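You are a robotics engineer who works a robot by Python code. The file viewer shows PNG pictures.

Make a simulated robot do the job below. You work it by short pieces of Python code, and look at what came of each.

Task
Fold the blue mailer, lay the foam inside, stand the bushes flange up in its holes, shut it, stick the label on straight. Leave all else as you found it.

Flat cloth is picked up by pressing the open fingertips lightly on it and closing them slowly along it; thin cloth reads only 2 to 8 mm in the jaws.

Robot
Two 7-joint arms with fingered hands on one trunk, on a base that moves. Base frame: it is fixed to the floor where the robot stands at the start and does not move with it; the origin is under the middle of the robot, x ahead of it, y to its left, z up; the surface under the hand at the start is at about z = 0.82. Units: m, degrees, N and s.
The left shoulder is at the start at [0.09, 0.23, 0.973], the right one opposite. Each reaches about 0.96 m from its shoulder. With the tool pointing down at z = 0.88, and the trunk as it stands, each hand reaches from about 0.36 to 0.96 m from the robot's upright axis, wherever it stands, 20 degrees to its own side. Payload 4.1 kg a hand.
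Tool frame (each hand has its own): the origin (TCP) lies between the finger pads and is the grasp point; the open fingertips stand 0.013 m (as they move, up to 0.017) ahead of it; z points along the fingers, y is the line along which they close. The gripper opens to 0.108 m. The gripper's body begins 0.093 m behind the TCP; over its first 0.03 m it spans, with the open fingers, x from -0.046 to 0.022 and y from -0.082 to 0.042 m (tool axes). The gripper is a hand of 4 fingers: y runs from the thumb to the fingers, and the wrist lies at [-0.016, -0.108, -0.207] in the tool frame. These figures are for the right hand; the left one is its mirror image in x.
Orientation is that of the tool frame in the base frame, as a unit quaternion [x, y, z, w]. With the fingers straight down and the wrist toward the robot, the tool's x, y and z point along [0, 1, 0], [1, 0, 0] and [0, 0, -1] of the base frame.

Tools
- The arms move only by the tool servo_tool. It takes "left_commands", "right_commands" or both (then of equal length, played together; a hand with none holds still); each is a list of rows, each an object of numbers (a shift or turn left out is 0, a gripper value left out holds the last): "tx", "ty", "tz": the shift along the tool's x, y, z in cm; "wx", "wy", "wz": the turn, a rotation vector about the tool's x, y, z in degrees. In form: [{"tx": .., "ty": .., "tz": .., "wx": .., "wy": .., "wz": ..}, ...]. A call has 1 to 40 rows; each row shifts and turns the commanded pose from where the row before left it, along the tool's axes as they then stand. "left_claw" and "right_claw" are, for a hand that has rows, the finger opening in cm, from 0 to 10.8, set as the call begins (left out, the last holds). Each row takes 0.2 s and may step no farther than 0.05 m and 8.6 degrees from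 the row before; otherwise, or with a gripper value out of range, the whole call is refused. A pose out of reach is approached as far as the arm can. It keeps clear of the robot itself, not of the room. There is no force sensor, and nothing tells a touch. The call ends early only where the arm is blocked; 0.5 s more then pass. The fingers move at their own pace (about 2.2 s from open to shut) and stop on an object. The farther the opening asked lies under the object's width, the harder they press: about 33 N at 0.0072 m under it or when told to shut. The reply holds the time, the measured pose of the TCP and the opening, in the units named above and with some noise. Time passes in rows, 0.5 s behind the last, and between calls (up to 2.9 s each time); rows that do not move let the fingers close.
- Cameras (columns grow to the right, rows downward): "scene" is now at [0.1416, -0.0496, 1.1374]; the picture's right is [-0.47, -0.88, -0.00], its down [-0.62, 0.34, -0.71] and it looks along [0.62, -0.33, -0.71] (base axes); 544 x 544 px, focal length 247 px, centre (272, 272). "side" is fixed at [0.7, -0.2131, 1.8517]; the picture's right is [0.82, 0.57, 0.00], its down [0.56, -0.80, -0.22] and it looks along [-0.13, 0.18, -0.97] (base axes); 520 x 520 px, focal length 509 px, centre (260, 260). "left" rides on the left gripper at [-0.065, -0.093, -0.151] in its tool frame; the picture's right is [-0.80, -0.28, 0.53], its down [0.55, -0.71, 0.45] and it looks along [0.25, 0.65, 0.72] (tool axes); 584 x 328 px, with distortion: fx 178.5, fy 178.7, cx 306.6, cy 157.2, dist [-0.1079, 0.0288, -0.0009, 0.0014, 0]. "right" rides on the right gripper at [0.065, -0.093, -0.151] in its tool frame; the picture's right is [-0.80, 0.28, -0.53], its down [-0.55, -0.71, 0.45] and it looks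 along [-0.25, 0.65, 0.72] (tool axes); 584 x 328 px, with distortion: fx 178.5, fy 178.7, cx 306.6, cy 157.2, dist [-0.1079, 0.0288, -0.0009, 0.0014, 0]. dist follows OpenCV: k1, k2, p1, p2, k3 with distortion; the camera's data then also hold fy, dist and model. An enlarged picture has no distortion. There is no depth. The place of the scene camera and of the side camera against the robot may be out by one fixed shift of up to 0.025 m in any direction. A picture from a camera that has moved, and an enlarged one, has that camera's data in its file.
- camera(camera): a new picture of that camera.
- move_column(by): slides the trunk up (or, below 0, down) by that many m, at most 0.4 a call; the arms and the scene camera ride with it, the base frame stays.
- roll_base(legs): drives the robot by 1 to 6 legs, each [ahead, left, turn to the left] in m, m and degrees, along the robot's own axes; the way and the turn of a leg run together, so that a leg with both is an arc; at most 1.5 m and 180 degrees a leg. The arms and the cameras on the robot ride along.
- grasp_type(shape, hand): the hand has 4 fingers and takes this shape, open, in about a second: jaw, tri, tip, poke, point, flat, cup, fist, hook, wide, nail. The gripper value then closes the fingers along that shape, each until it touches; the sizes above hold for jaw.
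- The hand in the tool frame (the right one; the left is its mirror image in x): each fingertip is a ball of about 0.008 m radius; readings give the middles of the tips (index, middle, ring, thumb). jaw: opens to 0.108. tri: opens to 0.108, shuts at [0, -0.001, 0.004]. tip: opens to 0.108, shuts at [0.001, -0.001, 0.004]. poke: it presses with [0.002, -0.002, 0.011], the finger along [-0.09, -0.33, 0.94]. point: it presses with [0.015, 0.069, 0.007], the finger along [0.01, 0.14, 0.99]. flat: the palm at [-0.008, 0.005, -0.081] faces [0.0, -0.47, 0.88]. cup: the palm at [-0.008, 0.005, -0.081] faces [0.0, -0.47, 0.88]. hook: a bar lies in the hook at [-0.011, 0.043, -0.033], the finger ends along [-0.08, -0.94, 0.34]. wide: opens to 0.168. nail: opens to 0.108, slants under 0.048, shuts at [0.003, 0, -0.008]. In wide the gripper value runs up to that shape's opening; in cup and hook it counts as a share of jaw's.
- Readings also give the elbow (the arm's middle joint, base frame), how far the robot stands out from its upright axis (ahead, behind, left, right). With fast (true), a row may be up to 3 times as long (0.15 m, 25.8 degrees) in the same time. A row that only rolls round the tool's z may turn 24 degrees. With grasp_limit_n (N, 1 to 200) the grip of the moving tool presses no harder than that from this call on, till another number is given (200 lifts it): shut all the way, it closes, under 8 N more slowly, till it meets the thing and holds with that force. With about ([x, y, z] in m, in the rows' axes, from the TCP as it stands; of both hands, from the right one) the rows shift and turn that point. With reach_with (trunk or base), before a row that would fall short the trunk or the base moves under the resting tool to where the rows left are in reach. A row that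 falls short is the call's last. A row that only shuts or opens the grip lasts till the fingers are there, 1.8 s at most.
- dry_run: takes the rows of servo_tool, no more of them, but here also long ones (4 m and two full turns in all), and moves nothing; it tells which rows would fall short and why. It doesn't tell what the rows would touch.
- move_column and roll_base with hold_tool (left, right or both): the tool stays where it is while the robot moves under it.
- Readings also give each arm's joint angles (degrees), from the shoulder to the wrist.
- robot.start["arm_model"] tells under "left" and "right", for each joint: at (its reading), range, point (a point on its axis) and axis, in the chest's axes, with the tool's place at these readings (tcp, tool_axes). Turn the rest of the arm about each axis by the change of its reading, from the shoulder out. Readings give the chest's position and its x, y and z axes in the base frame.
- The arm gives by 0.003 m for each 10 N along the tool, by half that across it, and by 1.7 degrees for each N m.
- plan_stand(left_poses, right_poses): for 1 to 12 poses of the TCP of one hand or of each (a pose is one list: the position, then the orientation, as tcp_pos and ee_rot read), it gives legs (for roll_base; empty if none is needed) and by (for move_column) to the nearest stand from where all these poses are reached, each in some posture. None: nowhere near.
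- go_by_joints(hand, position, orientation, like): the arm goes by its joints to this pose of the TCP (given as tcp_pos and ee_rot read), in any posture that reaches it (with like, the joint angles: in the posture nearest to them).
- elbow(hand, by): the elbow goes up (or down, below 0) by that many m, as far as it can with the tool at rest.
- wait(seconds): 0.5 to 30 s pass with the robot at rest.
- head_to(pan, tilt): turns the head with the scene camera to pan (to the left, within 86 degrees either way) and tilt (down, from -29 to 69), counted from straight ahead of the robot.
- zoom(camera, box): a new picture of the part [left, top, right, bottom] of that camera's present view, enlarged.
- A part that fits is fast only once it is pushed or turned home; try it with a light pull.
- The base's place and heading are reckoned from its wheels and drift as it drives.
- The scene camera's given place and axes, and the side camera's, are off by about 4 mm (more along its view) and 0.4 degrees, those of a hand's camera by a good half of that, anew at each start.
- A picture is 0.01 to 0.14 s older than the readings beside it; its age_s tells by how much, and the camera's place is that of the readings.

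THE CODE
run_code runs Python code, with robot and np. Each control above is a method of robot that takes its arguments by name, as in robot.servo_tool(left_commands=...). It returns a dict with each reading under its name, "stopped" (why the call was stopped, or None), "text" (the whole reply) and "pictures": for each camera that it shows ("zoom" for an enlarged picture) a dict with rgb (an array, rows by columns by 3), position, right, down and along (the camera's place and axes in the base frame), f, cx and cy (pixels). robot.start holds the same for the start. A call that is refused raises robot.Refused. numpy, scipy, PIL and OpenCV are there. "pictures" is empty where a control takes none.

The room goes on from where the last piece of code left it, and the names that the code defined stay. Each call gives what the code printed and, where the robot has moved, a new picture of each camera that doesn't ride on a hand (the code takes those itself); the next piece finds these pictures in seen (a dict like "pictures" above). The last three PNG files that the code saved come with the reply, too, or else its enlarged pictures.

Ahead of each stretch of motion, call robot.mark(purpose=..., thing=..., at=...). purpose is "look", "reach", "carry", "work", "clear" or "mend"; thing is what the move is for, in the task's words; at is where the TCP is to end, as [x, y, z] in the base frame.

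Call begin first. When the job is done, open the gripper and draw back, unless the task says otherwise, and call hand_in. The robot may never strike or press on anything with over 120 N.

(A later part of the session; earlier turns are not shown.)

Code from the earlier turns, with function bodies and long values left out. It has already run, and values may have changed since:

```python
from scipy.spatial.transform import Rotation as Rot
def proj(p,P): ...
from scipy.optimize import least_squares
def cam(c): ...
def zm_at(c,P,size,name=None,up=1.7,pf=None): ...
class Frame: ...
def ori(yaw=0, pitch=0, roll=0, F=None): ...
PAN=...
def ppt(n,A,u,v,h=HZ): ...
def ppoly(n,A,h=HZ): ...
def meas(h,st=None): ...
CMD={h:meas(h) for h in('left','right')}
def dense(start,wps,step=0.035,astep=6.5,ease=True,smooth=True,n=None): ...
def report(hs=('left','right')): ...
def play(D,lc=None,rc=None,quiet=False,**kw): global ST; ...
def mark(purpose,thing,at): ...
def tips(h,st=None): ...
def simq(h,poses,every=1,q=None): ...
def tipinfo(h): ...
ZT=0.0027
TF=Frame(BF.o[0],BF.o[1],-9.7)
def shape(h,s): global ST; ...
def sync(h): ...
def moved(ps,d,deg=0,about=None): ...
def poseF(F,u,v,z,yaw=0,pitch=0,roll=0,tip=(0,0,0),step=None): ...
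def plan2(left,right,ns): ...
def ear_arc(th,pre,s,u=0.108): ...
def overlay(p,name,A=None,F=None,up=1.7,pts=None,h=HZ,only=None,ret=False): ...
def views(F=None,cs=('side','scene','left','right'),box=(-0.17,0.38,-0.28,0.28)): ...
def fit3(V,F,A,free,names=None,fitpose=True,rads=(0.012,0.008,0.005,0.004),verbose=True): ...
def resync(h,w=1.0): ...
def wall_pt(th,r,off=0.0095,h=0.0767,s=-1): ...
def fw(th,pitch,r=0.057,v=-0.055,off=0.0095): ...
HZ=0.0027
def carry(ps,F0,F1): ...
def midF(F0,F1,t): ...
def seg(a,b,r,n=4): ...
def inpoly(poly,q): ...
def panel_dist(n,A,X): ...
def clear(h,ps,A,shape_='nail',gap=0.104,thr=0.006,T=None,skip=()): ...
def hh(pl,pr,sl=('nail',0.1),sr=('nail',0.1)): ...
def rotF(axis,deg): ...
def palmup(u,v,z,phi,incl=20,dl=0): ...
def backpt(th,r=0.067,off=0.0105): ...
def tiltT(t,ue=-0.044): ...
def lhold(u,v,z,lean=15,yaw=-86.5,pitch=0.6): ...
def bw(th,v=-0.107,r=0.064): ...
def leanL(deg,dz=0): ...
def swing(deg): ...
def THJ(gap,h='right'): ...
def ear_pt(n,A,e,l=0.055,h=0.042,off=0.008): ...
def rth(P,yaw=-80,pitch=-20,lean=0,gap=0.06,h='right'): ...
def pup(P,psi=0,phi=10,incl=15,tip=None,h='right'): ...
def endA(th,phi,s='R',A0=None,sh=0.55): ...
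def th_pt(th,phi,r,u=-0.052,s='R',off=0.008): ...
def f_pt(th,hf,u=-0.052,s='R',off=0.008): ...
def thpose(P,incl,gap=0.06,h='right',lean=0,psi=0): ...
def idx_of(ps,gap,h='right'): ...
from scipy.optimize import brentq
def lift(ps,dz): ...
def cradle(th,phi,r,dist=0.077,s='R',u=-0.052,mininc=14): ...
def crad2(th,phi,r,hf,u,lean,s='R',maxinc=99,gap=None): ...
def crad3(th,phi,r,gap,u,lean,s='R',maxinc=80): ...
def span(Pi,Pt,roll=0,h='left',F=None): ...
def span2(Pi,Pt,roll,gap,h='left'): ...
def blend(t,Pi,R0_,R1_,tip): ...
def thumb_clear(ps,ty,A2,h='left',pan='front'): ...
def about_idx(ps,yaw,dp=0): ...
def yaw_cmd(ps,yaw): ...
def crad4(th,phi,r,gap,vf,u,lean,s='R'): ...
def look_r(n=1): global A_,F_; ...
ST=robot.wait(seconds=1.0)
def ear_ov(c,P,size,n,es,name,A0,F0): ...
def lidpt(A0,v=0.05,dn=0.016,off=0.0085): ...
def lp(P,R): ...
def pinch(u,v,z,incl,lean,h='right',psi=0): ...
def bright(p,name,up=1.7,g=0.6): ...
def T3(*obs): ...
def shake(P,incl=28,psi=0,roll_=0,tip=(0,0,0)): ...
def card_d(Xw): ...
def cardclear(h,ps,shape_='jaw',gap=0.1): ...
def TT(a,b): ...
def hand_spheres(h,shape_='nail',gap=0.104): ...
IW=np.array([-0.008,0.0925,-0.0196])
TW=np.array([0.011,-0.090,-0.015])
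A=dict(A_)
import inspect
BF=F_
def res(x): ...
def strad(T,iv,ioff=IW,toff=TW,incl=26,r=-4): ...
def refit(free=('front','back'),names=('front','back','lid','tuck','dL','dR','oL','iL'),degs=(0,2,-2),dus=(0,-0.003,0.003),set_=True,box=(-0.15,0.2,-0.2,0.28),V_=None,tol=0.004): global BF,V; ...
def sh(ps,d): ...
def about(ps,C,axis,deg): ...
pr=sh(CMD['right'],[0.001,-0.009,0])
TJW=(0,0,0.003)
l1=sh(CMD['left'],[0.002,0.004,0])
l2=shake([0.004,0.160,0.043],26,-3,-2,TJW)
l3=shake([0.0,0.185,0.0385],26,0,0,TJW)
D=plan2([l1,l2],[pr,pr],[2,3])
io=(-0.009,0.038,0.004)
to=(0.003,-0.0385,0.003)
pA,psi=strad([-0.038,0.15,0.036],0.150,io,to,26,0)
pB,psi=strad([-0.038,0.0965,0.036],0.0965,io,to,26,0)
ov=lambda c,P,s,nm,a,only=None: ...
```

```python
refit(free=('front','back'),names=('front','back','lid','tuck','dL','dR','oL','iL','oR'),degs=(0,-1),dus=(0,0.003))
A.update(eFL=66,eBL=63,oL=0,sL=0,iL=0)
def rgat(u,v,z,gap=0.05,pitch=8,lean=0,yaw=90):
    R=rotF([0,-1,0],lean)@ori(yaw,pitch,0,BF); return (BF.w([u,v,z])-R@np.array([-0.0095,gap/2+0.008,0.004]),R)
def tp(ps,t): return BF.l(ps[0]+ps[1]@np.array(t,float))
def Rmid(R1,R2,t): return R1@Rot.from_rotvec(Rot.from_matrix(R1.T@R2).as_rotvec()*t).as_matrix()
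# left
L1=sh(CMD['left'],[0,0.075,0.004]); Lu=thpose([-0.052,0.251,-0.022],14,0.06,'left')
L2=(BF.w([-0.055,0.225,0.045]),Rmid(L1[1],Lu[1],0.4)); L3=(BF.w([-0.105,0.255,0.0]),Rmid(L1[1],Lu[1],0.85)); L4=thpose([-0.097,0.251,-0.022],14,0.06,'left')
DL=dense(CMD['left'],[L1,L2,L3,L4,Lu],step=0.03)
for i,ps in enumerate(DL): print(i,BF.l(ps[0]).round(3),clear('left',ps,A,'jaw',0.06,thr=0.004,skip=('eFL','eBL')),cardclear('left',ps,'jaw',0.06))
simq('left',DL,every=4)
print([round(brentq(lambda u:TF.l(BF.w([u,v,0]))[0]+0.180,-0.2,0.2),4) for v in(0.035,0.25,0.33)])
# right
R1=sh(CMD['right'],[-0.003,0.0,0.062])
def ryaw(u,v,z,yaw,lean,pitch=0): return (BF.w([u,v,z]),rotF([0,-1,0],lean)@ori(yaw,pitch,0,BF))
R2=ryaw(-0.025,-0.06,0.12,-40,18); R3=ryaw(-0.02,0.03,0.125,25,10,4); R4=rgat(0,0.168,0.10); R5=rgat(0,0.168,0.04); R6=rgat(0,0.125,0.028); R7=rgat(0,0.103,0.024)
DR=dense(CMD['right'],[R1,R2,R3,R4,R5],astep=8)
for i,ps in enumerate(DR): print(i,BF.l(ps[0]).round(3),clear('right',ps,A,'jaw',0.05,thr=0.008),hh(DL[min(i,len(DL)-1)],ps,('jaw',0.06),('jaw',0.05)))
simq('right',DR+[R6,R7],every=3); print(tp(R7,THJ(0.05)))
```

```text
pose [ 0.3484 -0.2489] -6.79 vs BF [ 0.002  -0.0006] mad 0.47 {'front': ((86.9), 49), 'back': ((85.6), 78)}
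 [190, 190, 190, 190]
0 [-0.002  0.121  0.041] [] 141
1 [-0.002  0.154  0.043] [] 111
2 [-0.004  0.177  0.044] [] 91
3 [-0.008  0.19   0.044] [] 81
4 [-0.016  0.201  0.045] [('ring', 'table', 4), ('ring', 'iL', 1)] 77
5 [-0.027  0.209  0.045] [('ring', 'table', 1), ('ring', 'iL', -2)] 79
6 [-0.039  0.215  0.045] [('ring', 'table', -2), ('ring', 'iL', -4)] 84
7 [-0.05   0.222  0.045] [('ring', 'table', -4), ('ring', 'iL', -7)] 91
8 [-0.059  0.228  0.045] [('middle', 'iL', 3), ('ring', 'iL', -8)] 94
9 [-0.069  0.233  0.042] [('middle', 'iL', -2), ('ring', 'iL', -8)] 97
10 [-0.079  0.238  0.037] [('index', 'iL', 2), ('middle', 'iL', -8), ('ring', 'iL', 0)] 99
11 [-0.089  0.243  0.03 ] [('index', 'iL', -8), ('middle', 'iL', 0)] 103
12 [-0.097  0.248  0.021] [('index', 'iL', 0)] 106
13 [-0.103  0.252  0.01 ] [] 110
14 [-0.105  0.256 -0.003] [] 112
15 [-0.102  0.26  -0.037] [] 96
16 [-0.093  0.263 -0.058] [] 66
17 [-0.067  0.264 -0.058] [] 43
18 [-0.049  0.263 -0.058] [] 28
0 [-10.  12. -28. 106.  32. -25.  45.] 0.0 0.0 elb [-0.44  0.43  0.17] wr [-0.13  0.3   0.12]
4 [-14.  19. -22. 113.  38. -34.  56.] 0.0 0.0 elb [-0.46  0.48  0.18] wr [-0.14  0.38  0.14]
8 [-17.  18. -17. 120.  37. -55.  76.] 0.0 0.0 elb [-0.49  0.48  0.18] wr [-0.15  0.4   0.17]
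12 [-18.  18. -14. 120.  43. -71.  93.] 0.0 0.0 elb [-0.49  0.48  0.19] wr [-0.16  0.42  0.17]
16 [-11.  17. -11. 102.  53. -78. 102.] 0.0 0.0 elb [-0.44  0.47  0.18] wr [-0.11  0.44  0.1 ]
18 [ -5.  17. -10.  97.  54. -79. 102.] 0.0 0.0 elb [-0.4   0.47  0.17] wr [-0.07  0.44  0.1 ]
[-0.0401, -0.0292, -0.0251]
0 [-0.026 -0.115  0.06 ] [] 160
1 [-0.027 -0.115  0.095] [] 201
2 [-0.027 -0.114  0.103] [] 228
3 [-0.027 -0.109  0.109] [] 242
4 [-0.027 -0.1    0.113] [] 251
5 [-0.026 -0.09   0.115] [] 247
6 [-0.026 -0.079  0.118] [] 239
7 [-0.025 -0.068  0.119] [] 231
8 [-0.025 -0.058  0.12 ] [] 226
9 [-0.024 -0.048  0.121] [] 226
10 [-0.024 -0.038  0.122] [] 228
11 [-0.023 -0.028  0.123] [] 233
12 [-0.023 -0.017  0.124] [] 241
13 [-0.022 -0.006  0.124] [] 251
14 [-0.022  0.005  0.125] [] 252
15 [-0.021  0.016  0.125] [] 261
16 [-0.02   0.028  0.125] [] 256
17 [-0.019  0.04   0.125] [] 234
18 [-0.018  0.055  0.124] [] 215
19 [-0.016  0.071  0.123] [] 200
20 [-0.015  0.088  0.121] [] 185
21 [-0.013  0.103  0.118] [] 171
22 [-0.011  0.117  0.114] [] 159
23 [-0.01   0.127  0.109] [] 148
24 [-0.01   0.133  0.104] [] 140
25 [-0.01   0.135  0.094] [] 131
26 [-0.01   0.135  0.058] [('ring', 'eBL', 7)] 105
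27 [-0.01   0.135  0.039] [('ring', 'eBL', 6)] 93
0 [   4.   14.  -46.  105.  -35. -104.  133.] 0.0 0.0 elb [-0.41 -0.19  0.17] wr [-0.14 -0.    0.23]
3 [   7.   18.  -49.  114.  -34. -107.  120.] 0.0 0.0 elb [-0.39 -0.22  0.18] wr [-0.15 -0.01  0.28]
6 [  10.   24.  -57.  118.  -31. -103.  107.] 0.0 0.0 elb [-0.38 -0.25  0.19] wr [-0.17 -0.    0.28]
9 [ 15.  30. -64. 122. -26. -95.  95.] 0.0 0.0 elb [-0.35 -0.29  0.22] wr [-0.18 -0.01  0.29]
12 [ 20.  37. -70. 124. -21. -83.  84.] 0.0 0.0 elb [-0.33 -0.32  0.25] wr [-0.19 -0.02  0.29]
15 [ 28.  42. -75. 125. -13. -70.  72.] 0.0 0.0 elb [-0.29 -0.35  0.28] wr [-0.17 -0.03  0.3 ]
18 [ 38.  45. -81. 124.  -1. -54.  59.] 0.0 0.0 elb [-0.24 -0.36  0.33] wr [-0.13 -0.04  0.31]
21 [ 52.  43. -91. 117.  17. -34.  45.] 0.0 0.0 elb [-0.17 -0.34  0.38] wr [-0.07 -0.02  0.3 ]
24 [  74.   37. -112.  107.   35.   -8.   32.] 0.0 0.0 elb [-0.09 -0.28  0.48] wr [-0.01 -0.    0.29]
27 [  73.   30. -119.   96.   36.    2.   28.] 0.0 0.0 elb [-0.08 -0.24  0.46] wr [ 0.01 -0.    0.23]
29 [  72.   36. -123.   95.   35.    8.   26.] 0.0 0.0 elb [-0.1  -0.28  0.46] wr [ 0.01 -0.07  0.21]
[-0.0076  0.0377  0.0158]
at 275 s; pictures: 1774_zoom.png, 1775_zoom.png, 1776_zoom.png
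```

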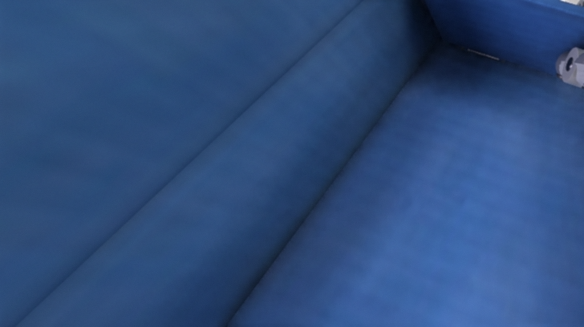

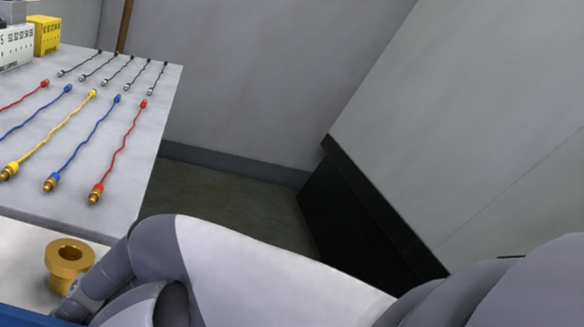

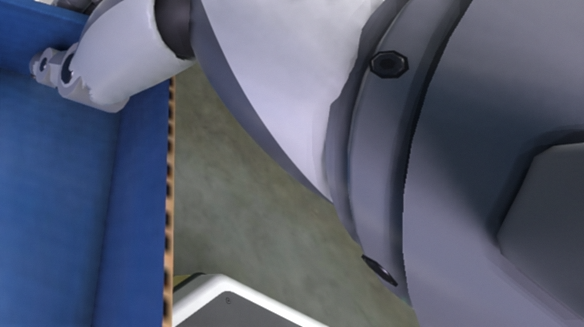

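```python
L1=sh(CMD['left'],[0,0.075,0.006]); Lu=thpose([-0.057,0.251,-0.022],14,0.06,'left')
L2=(BF.w([-0.06,0.235,0.068]),Rmid(L1[1],Lu[1],0.4)); L3=(BF.w([-0.112,0.258,0.03]),Rmid(L1[1],Lu[1],0.85)); L4=thpose([-0.10,0.251,-0.022],14,0.06,'left')
R4=rgat(0,0.168,0.10,lean=6); R5=rgat(0,0.168,0.075,lean=6)
DR=dense(CMD['right'],[R1,R2,R3,R4,R5],astep=8)
DL=dense(L1,[L2,L3,L4,Lu],step=0.03,n=len(DR)-4)
bad=[(i,clear('left',ps,A,'jaw',0.06,thr=0.004)) for i,ps in enumerate(DL)]; print([b for b in bad if b[1]],min(cardclear('left',ps,'jaw',0.06) for ps in DL))
print([(i,c) for i,c in [(i,clear('right',ps,A,'jaw',0.05,thr=0.006)) for i,ps in enumerate(DR)] if c],min(hh(DL[min(i,len(DL)-1)],ps,('jaw',0.06),('jaw',0.05)) for i,ps in enumerate(DR)))
if not [b for b in bad if b[1]]:
    mark('reach','mailer left end wall',Lu[0])
    play(plan2([L1],None,[3]))
    play({'left':DL,'right':DR},rc=5.0)
    refit(free=('front','back','eFL','eBL'),names=('front','back','lid','tuck','dL','dR','oL','iL','oR','eFL','eBL'),degs=(0,),dus=(0,))
    ov('side',[0,0.14,0.05],0.3,'a.png',A,['eFL','eBL','front','back','oL','iL']); ov('scene',[0,0.14,0.04],0.3,'b.png',A,['eFL','eBL','front','back','oL','iL']); overlay(cam('right'),'c.png',A,BF,only=['eFL','eBL','front','back','oL','iL'])
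```

```text
[] 32
[] 116
t 276.4 rows 3
left BF [-0.0015  0.1766  0.046 ] err mm [ 2.1  0.1 -0. ] deg [ 0.1 -0.3 -0.1] gap 0.0598 wide q [-10.9, 20.8, -27.1, 109.6, 39.9, -23.0, 45.6] elbow [-0.44  0.49  0.18]
t 282.3 rows 27
left BF [-0.0562  0.2626 -0.0579] err mm [-1.9 -0.5  0.1] deg [ 0.2  0.2 -0.1] gap 0.059 wide q [-6.0, 17.5, -10.3, 98.1, 54.3, -79.1, 101.9] elbow [-0.41  0.47  0.17]
right BF [-0.0096  0.1338  0.0723] err mm [-0.3 -0.9 -1.1] deg [-0.2 -0.1 -0.3] gap 0.0498 jaw q [66.2, 36.2, -104.5, 106.8, 46.5, -14.7, 7.5] elbow [-0.11 -0.29  0.43]
pose [ 0.35   -0.2497] -5.85 vs BF [ 0.0017 -0.0007] mad 0.67 {'front': ((87.3), 2), 'back': ((85.9), 5), 'eFL': ((66.0), 4), 'eBL': ((63.0), 0)}
 [13]
at 282 s; pictures: scene, side, a.png, b.png, c.png
```

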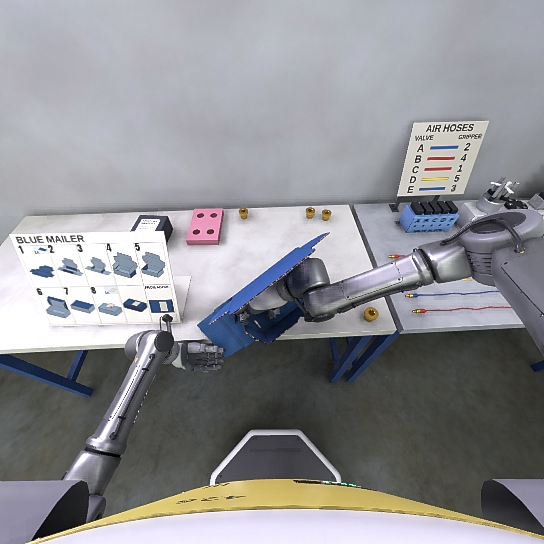

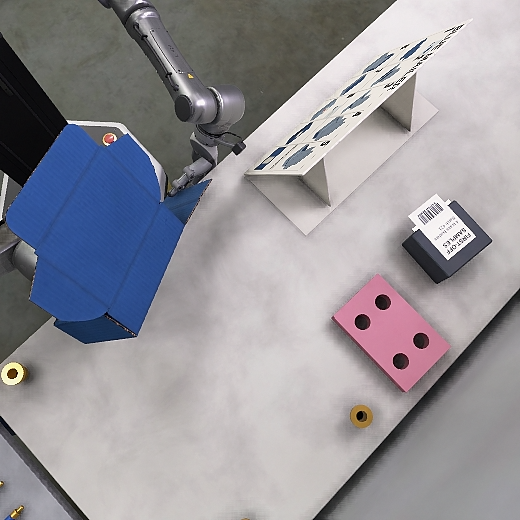

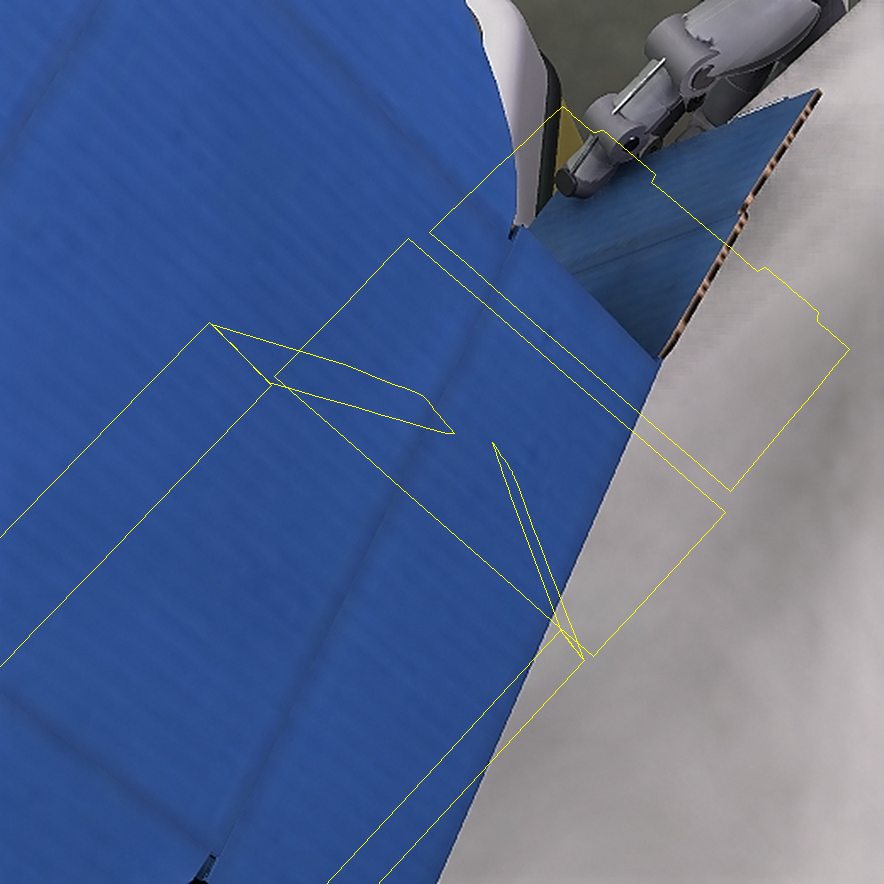

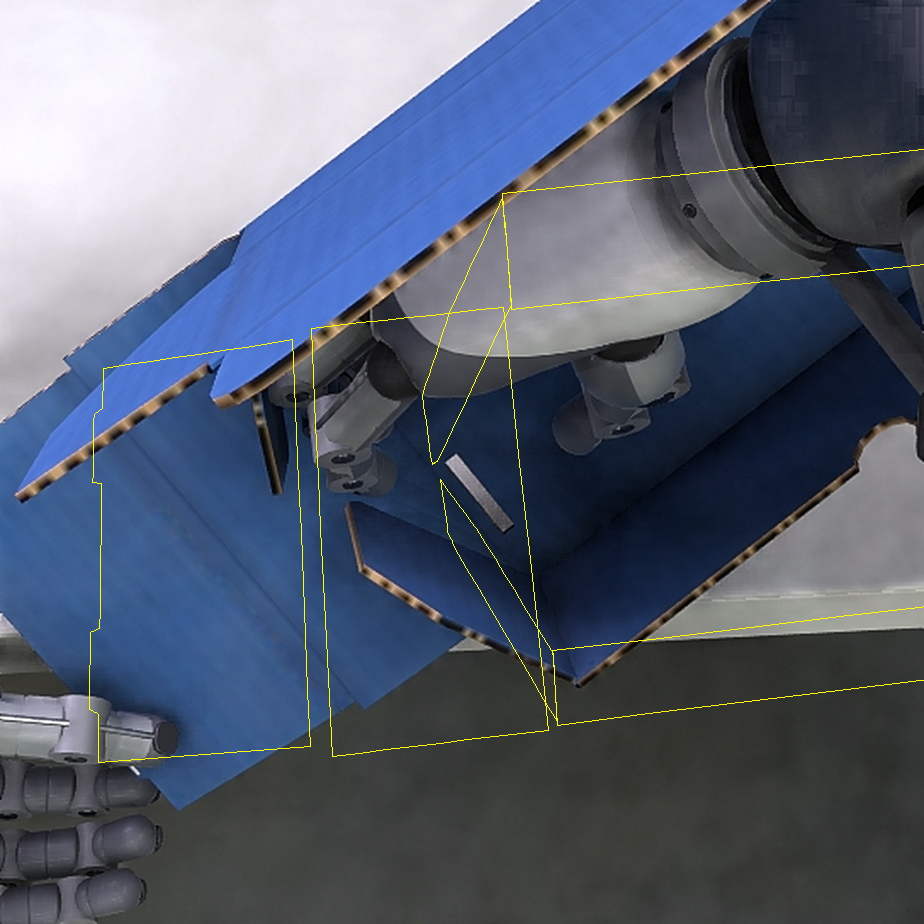

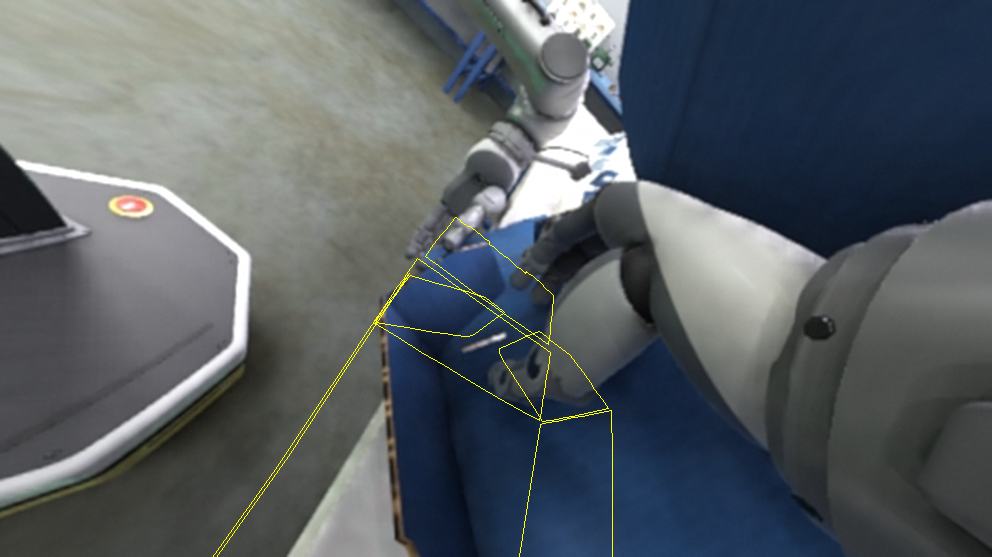

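```python
BF0=Frame(0.3484,-0.2489,-6.79); BF=BF0
ps_=zm_at('side',BF.w([0.03,0.05,0.1]),0.5,'a.png'); pc_=zm_at('scene',BF.w([0.03,0.05,0.1]),0.55,'b.png'); pl_=cam('left'); bright(pl_,'c.png',1.8,0.8)
report(); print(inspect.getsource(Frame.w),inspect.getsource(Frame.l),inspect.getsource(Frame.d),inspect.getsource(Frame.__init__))
```

```text
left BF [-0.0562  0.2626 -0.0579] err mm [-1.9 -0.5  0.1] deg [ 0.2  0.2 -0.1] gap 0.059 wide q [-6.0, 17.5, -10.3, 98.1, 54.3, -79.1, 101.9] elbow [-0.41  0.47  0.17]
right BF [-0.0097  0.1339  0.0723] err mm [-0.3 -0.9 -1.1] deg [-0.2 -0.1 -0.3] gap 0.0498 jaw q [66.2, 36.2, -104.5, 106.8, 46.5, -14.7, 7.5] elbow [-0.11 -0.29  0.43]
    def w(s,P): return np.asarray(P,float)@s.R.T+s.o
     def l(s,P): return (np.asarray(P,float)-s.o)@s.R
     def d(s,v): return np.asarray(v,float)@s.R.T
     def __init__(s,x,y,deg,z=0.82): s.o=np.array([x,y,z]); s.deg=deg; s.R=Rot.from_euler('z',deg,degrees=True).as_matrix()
at 282 s; pictures: a.png, b.png, c.png
```

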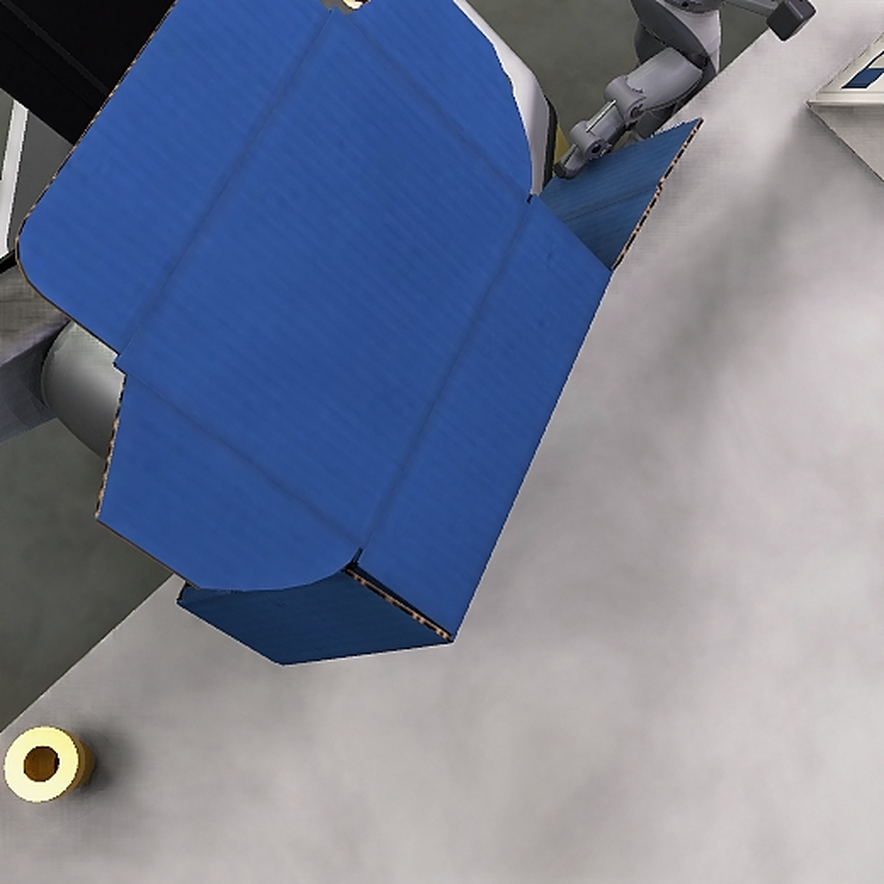

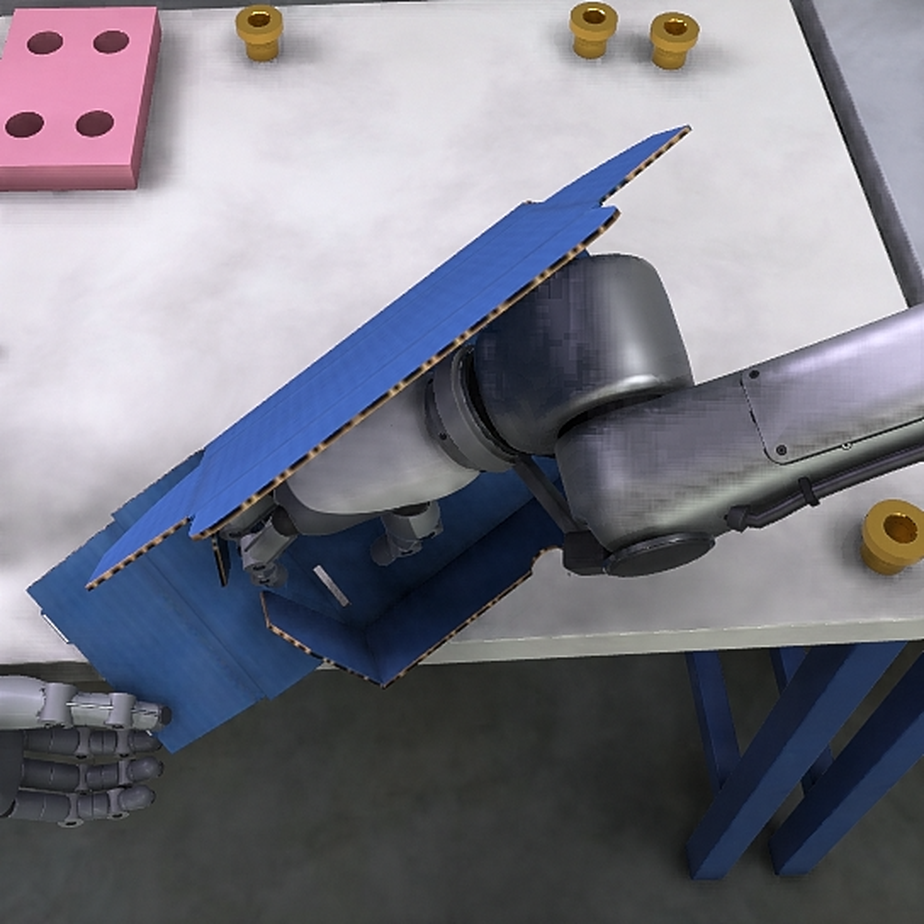

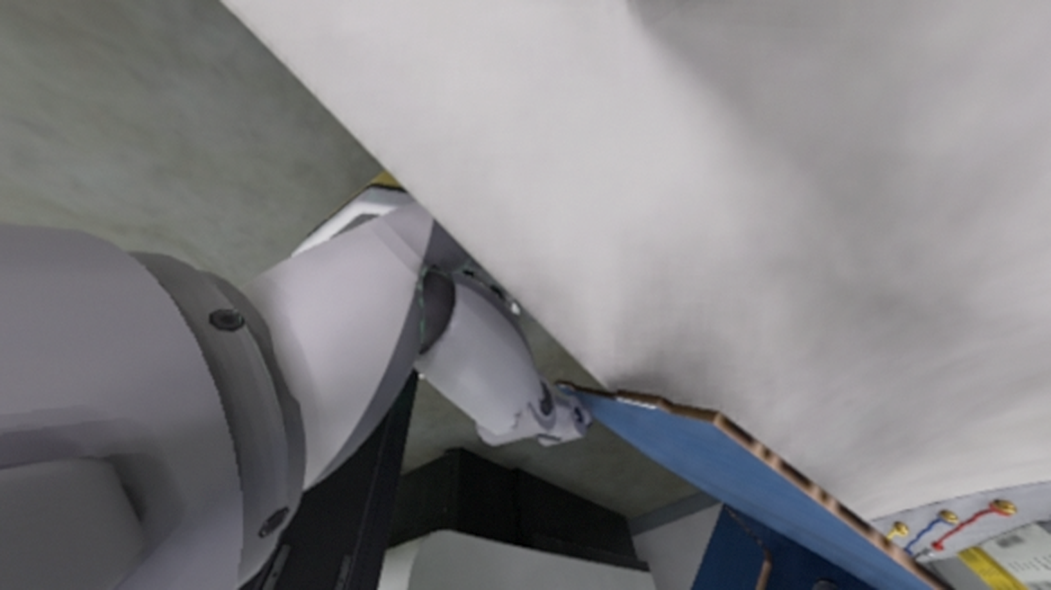

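```python
class F6:
    def __init__(s,o,R): s.o=np.array(o,float); s.R=R; s.deg=float(np.degrees(np.arctan2(R[1,0],R[0,0])))
    w=Frame.w; l=Frame.l; d=Frame.d
picks=[(ps_,'back',(0.0767,-0.118,0),(455,640)),(ps_,'back',(0.0767,0.118,0),(612,270)),(ps_,'back',(0.1455,-0.118,0),(360,562)),(ps_,'back',(0.1455,0.118,0),(538,195)),
(ps_,'oR',(-0.078,-0.121,0),(283,664)),(ps_,'oR',(-0.078,-0.19,0),(178,600)),(ps_,'iL',(0.0708,0.2637,HZ),(700,120)),(ps_,'lid',(0.2953,-0.11,0),(118,358)),(ps_,'dR',(0.2675,-0.1695,HZ),(98,517)),
(pc_,'iL',(0.0708,0.2637,ZT),(28,590)),(pc_,'iL',(-0.0708,0.2637,ZT),(175,752)),(pc_,'oL',(-0.078,0.19,ZT),(272,700)),(pc_,'oL',(0.078,0.19,ZT),(113,514)),(pc_,'front',(-0.1455,0.118,HZ),(385,685)),(pc_,'dL',(0.2675,0.1695,HZ),(88,588)),(pc_,'dR',(0.2675,-0.1695,HZ),(688,128))]
def mk6(x): return F6(BF.w(x[:3]),BF.R@Rot.from_rotvec(x[3:6]).as_matrix()),{**A,'oL':x[6],'lid':x[7],'back':x[8],'iL':x[9]}
def res(x):
    F,a=mk6(x); r=[]
    for p,n,X,uv in picks:
        W=F.w(ppt(n,a,*X)); dep=(W-p['position'])@p['along']; r+=list((proj(p,W)[0]-np.array(uv)/1.7)*dep/p['f']*1000)
    return r+[(x[8]-87)/2,x[9]/5]
s_=least_squares(res,[0.04,0.03,0.03,-0.2,-0.4,0.5,0,0,87,0],x_scale=[.01]*3+[.1]*3+[5]*4); print(s_.x.round(4),np.round(s_.fun,1))
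FT,AT=mk6(s_.x); print('tilt',np.degrees(np.arccos(FT.R[2,2])),'normal',BF.R.T@FT.R[:,2])
for n in('floor','oL','iL'): print(n,TF.l(FT.w(ppoly(n,AT,0))).round(3).tolist())
overlay(ps_,'a.png',AT,FT); overlay(pc_,'b.png',AT,FT); overlay(pl_,'c.png',AT,FT)
def clearF(h,ps,A,F,shape_='jaw',gap=0.05,thr=0.006,skip=()):
    out=[]
    for k_,S in hand_spheres(h,shape_,gap).items():
        X=F.l(S[:,:3]@ps[1].T+ps[0])
        for n in PAN:
            if n in skip: continue
            d=(panel_dist(n,A,X)-S[:,3]).min()
            if d<thr: out.append((k_,n,round(d*1000)))
    return out
print(clearF('right',meas('right'),AT,FT,thr=0.015),clearF('left',meas('left'),AT,FT,gap=0.06,thr=0.015))
print('right tips in box',FT.l(tips('right')).round(3),'left',FT.l(tips('left')).round(3))
```

```text
[ 0.062   0.0607  0.0968 -0.1632 -0.8224  0.5676 -8.1425 -0.4503 84.1584 -1.0917] [ 0.6 -2.4  0.6  1.4 -0.4  0.8 -0.6 -0.7 -2.9  2.7 -1.7  3.9  1.6  0.5  0.   1.6 -0.6  0.4 -0.9  0.8 -1.1  1.  -0.1 -0.7 -0.5  0.6 -3.   0.5 -1.8
  2.3 -0.9 -0.9 -1.4 -0.2]
tilt 47.34937281284705 normal [-0.7314 -0.0775  0.6775]
floor [[-0.064, -0.106, 0.09], [0.015, -0.019, 0.189], [-0.095, 0.179, 0.104], [-0.174, 0.092, 0.005]]
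oL [[-0.174, 0.091, 0.004], [-0.094, 0.179, 0.105], [-0.118, 0.236, 0.074], [-0.198, 0.148, -0.027]]
iL [[-0.199, 0.156, -0.027], [-0.123, 0.239, 0.069], [-0.147, 0.293, 0.036], [-0.155, 0.284, 0.026], [-0.157, 0.285, 0.023], [-0.17, 0.271, 0.007], [-0.17, 0.268, 0.007], [-0.196, 0.238, -0.026], [-0.198, 0.24, -0.028], [-0.211, 0.226, -0.045], [-0.211, 0.222, -0.045], [-0.219, 0.213, -0.055]]
[('index', 'eFL', 11), ('index', 'eBL', 14), ('middle', 'floor', 11), ('middle', 'oL', 11), ('ring', 'floor', 2), ('ring', 'back', 10), ('ring', 'oL', 5), ('ring', 'lid', 10), ('thumb', 'floor', 12), ('palm', 'back', 6), ('palm', 'lid', 3), ('wrist', 'lid', 10)] [('thumb', 'iL', 4)]
right tips in box [[-0.002  0.13   0.033]
 [ 0.009  0.123  0.022]
 [ 0.022  0.113  0.013]
 [-0.035  0.074  0.025]] left [[-0.073  0.286 -0.067]
 [-0.084  0.294 -0.053]
 [-0.09   0.306 -0.04 ]
 [-0.041  0.251 -0.005]]
at 282 s; pictures: a.png, b.png, c.png
```

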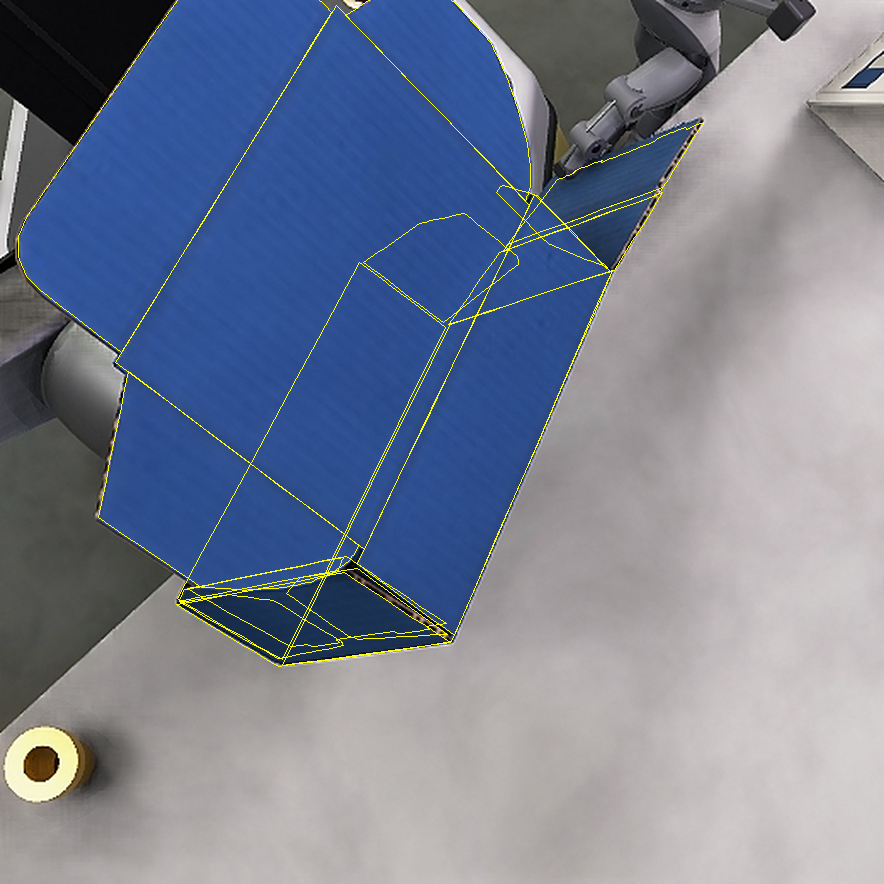

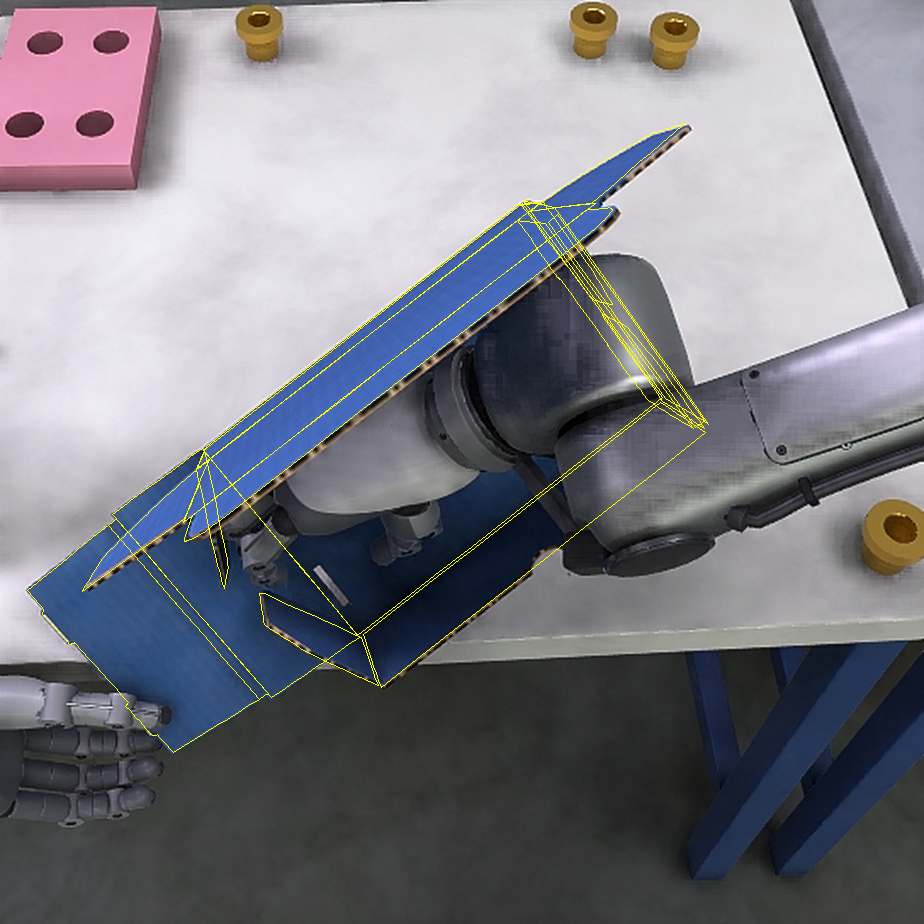

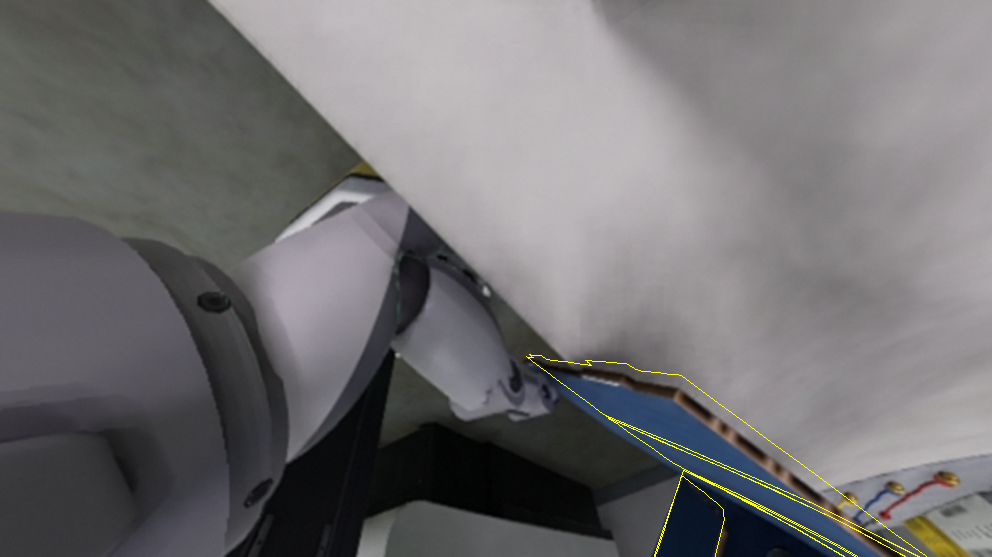

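```python
ar=[];cs=[]
for n in PAN:
    P=np.array(PAN[n][3]); a_=0.5*abs(np.sum(P[:,0]*np.roll(P[:,1],-1)-P[:,1]*np.roll(P[:,0],-1))); ar.append(a_); cs.append(ppt(n,AT,*P.mean(0)))
com=(np.array(ar)[:,None]*np.array(cs)).sum(0)/sum(ar); print('com',com,TF.l(FT.w(com)))
E0=TF.w([-0.18,0.18,0]); ax=np.cross(FT.R[:,2],[0,0,1.]); tilt=np.degrees(np.arcsin(np.linalg.norm(ax))); ax/=np.linalg.norm(ax); print(TF.R.T@ax,tilt)
def Fat(t):
    R=Rot.from_rotvec(ax*np.radians(t)).as_matrix(); return F6(E0+R@(FT.o-E0),R@FT.R),R
Tl=tips('left')[3]; print('thumb TF',TF.l(Tl),'right',TF.l(tips('right')).round(3))
Fe=Fat(tilt)[0]; print('end',TF.l(Fe.o),Fe.deg)
pr0=meas('right')
for t in(0,8,16,24,32,40,47):
    F,R=Fat(t); f=t/47
    d=TF.d([0.012*f,-0.03*f,0.075*f])
    print(t,'thumb',TF.l(E0+R@(Tl-E0)).round(3),'still',clearF('right',pr0,AT,F,thr=0.003),'| lifted',clearF('right',(pr0[0]+d,pr0[1]),AT,F,thr=0.003))
```

```text
com [0.03   0.0104 0.064 ] [-0.1151  0.0547  0.1559]
[-0.1557  0.9878  0.    ] 47.349372812847044
thumb TF [-0.2111  0.22   -0.0211] right [[-0.164  0.138  0.073]
 [-0.147  0.14   0.075]
 [-0.129  0.14   0.081]
 [-0.149  0.074  0.065]]
end [-0.0336  0.0438  0.0088] 27.745378102550013
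0 thumb [-0.211  0.22  -0.021] still [('ring', 'floor', 2)] | lifted [('ring', 'floor', 2)]
8 thumb [-0.214  0.22  -0.017] still [] | lifted []
16 thumb [-0.216  0.219 -0.014] still [('index', 'eFL', -1)] | lifted []
24 thumb [-0.218  0.219 -0.009] still [('index', 'eFL', -7)] | lifted []
32 thumb [-0.219  0.219 -0.005] still [('index', 'eFL', -4), ('middle', 'eFL', 2)] | lifted []
40 thumb [-0.219  0.219 -0.   ] still [('middle', 'eFL', -6)] | lifted []
47 thumb [-0.219  0.219  0.004] still [('middle', 'eFL', -6), ('thumb', 'front', -3)] | lifted []
at 282 s; pictures: none, as the robot has not moved
```

```python
pl0=CMD['left']; pr0=CMD['right']; DL=[];DR=[]
for k in range(1,13):
    t=min(k/11*56,56); R=Rot.from_rotvec(ax*np.radians(t)).as_matrix(); DL.append((pl0[0]+(E0+R@(Tl-E0))-Tl+np.array([0,0,0.002*k/12]),pl0[1]))
    f=np.clip((t-9)/44,0,1); DR.append((pr0[0]+TF.d([0.012*f,-0.03*f,0.075*f]),pr0[1]))
print([clearF('right',DR[k],AT,Fat(min(47,(k+1)/11*56-5))[0],thr=0.002) for k in range(12)])
mark('mend','mailer',DL[-1][0])
play({'left':DL,'right':DR})
ps_=zm_at('side',TF.w([-0.04,0.06,0.05]),0.6,'a.png'); pc_=zm_at('scene',TF.w([-0.04,0.06,0.05]),0.6,'b.png'); bright(cam('left'),'c.png',1.8,0.8)
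```

```text
[[], [], [], [], [], [], [], [], [], [], [], []]
t 285.0 rows 12
left BF [-0.0619  0.2613 -0.0253] err mm [-1.  -1.1  1. ] deg [ 0.1 -0.1 -0.3] gap 0.0596 wide q [-7.8, 18.2, -9.8, 105.2, 54.1, -82.6, 106.2] elbow [-0.42  0.48  0.18]
right BF [0.0009 0.1035 0.1477] err mm [-0.2 -0.7 -0.7] deg [ 0.2  0.2 -0.3] gap 0.0498 jaw q [76.8, 43.7, -107.3, 115.6, 53.4, -13.0, 8.0] elbow [-0.11 -0.31  0.52]
at 285 s; pictures: scene, side, a.png, b.png, c.png
```

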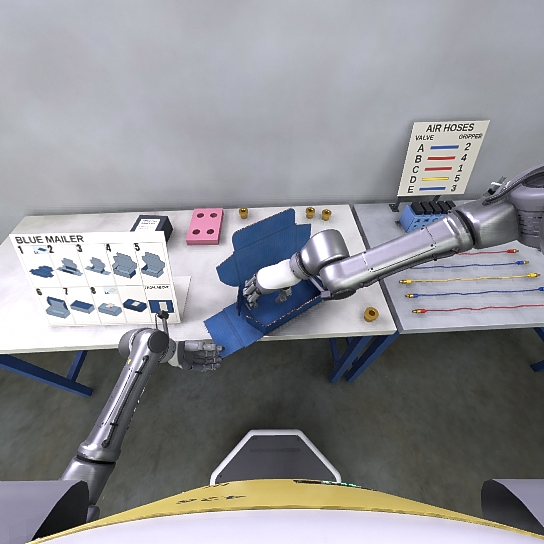

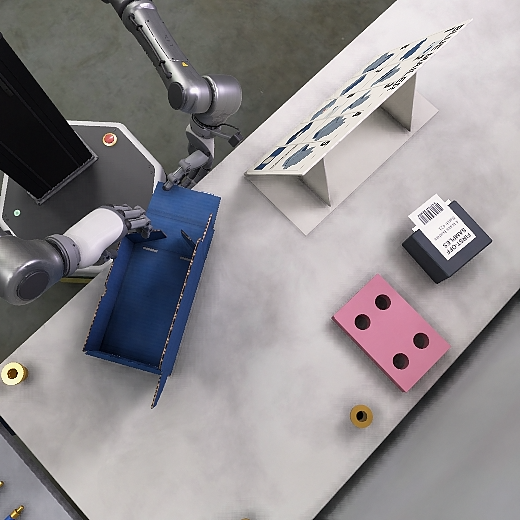

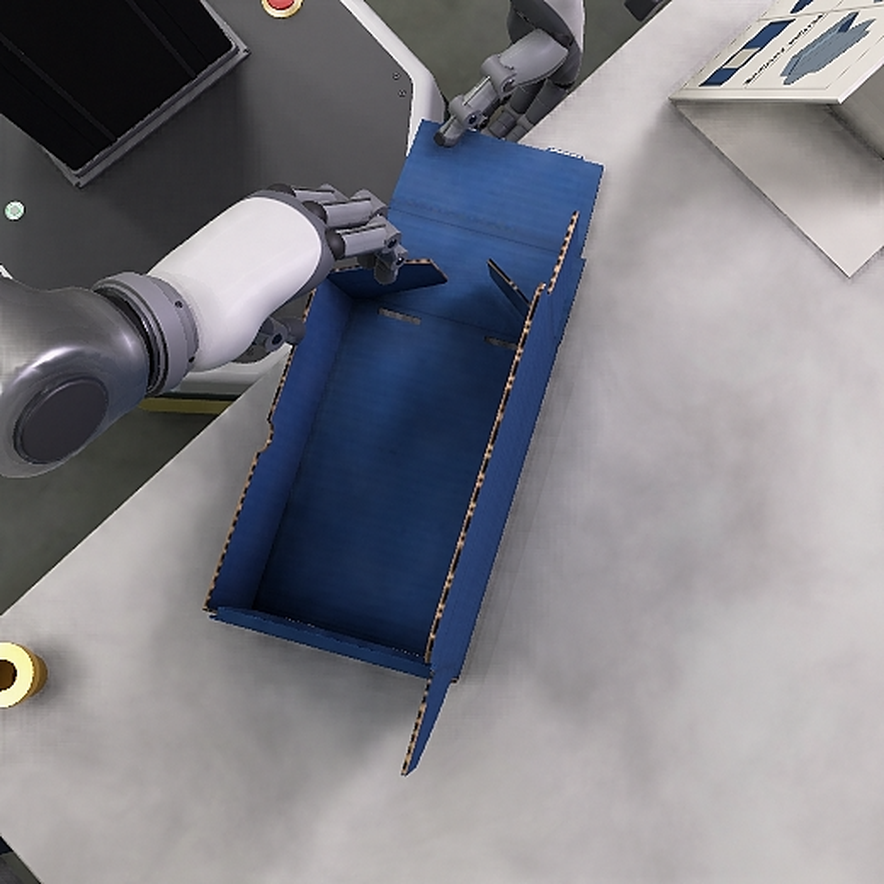

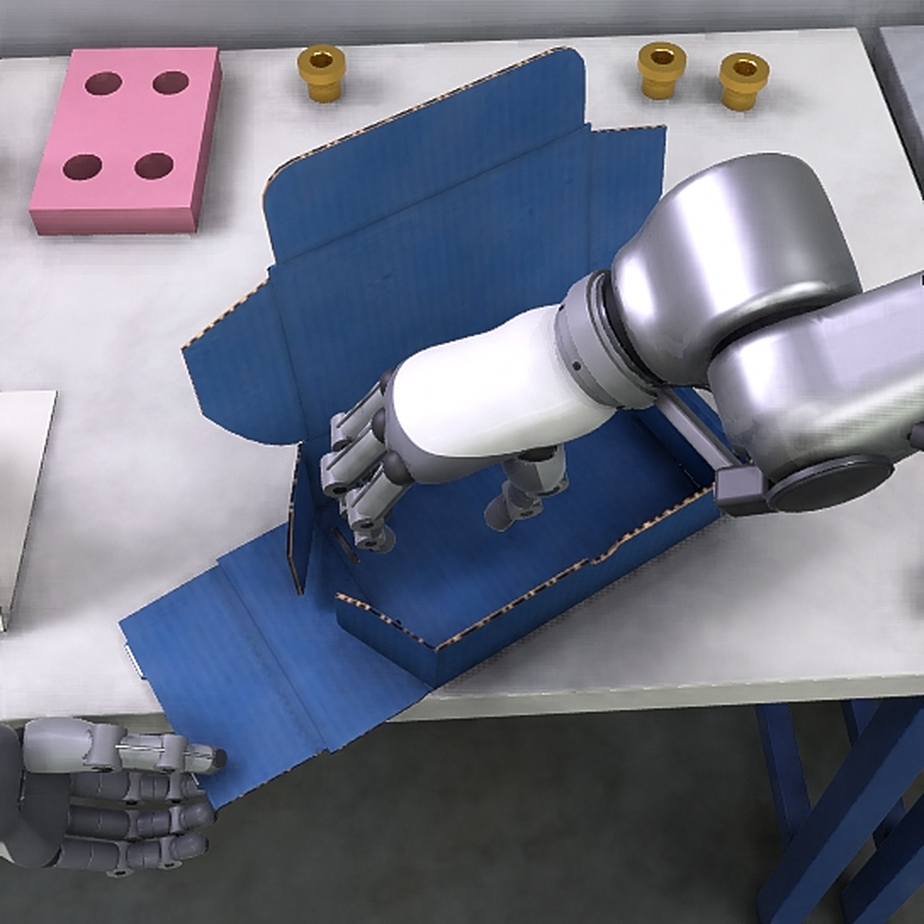

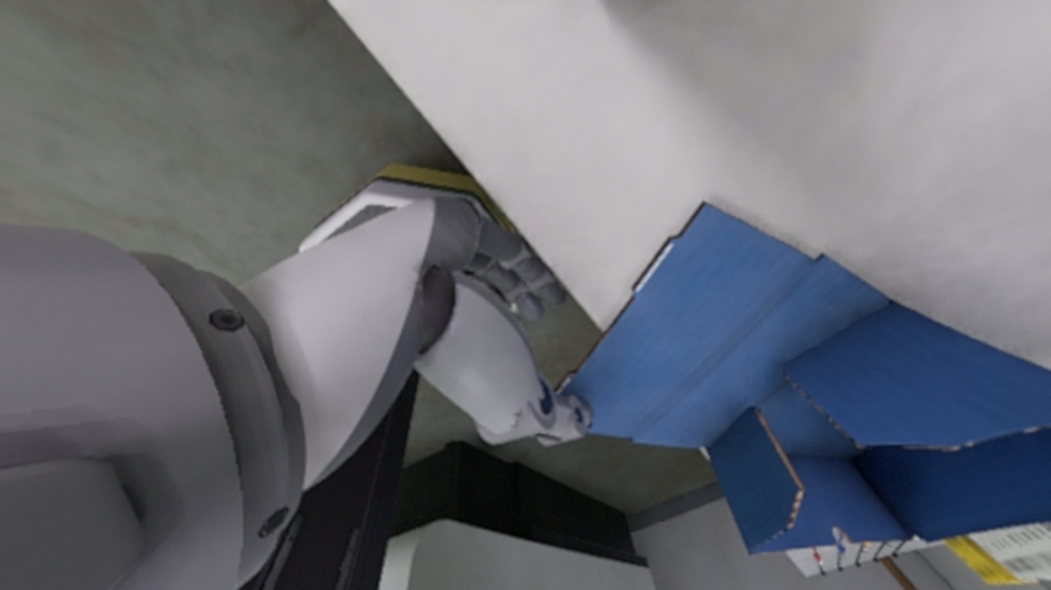

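```python
picks=[(ps_,'front',(-0.1455,-0.118,HZ),(206,609)),(ps_,'iL',(0.0708,0.2637,HZ),(602,164)),(ps_,'iL',(-0.0708,0.2637,HZ),(422,120)),(ps_,'oL',(0.078,0.19,HZ),(586,259)),(ps_,'dR',(0.2675,-0.1695,HZ),(405,774)),(ps_,'dL',(0.2675,0.1695,HZ),(576,212)),
(pc_,'iL',(0.0708,0.2637,ZT),(119,623)),(pc_,'iL',(-0.0708,0.2637,ZT),(216,809)),(pc_,'oL',(-0.078,0.19,ZT),(331,753)),(pc_,'oL',(0.078,0.19,ZT),(216,558)),(pc_,'front',(-0.1455,0.118,HZ),(438,650)),(pc_,'dL',(0.2675,0.1695,HZ),(183,349)),(pc_,'dR',(0.2675,-0.1695,HZ),(665,127))]
s_=least_squares(res,[0.1,0.04,0.0,0,0,0.55,0,0,87,0],x_scale=[.01]*3+[.1]*3+[5]*4); print(s_.x.round(4),np.round(s_.fun,1))
FT,AT=mk6(s_.x); print('tilt',np.degrees(np.arccos(FT.R[2,2])),FT.o,FT.deg)
BF=Frame(FT.o[0],FT.o[1],FT.deg)
refit(free=('front','back','lid','eFL','eBL'),names=('front','back','lid','tuck','dL','dR','oL','iL','oR','eFL','eBL'),degs=(0,),dus=(0,0.002,-0.002))
ov('side',[0,0.06,0.05],0.5,'a.png',A); ov('scene',[0,0.14,0.04],0.3,'b.png',A,['eFL','eBL','front','back','oL','iL']); bright(zm_at('side',BF.w([0,-0.11,0.02]),0.2),'c.png',1.7,0.5)
print(TF.l(BF.o),[round(brentq(lambda u:TF.l(BF.w([u,v,0]))[0]+0.180,-0.4,0.4),4) for v in(0.035,0.12,0.19,0.25,0.33)]); tipinfo('left'); tipinfo('right')
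```

```text
[ 0.0903  0.0435 -0.0028  0.0041 -0.0207  0.4653  2.8938 -6.6322 87.3101 -3.8688] [ 0.8  1.4  0.6  0.8 -0.5 -0.5 -1.5  0.4 -1.1  1.9  0.   0.4 -1.3 -0.6 -0.8  1.6  0.5  0.7  0.5 -0.3 -2.   0.3 -1.2  0.9 -0.  -0.9  0.2 -0.8]
tilt 1.1986120289292488 [ 0.4432 -0.2163  0.8172] 19.872987399469512
pose [ 0.4441 -0.2164] 20.15 vs BF [ 0.0008 -0.0003] mad 0.48 {'front': ((85.9), 132), 'back': ((86.3), 2), 'lid': ((-1.6), 3), 'eFL': ((66.4), 11), 'eBL': ((56.9), 24)}
 [253, 253, 251]
[-0.0493  0.0209  0.    ] [-0.1306, -0.0818, -0.0417, -0.0073, 0.0386]
left [[-0.0093, 0.0377, 0.0047], [0.0101, 0.0388, 0.0048], [0.0042, -0.0386, 0.0029]]
   BF [[-0.0276, 0.2634, -0.0631], [-0.0449, 0.2722, -0.0641], [-0.0469, 0.2545, 0.0115]]
right [[0.0072, 0.0327, 0.0036], [-0.01, 0.0331, 0.0035], [-0.0026, -0.0328, 0.0032]]
   BF [[-0.0451, 0.127, 0.1478], [-0.0296, 0.1197, 0.1498], [-0.0647, 0.0642, 0.1404]]
at 285 s; pictures: a.png, b.png, c.png
```

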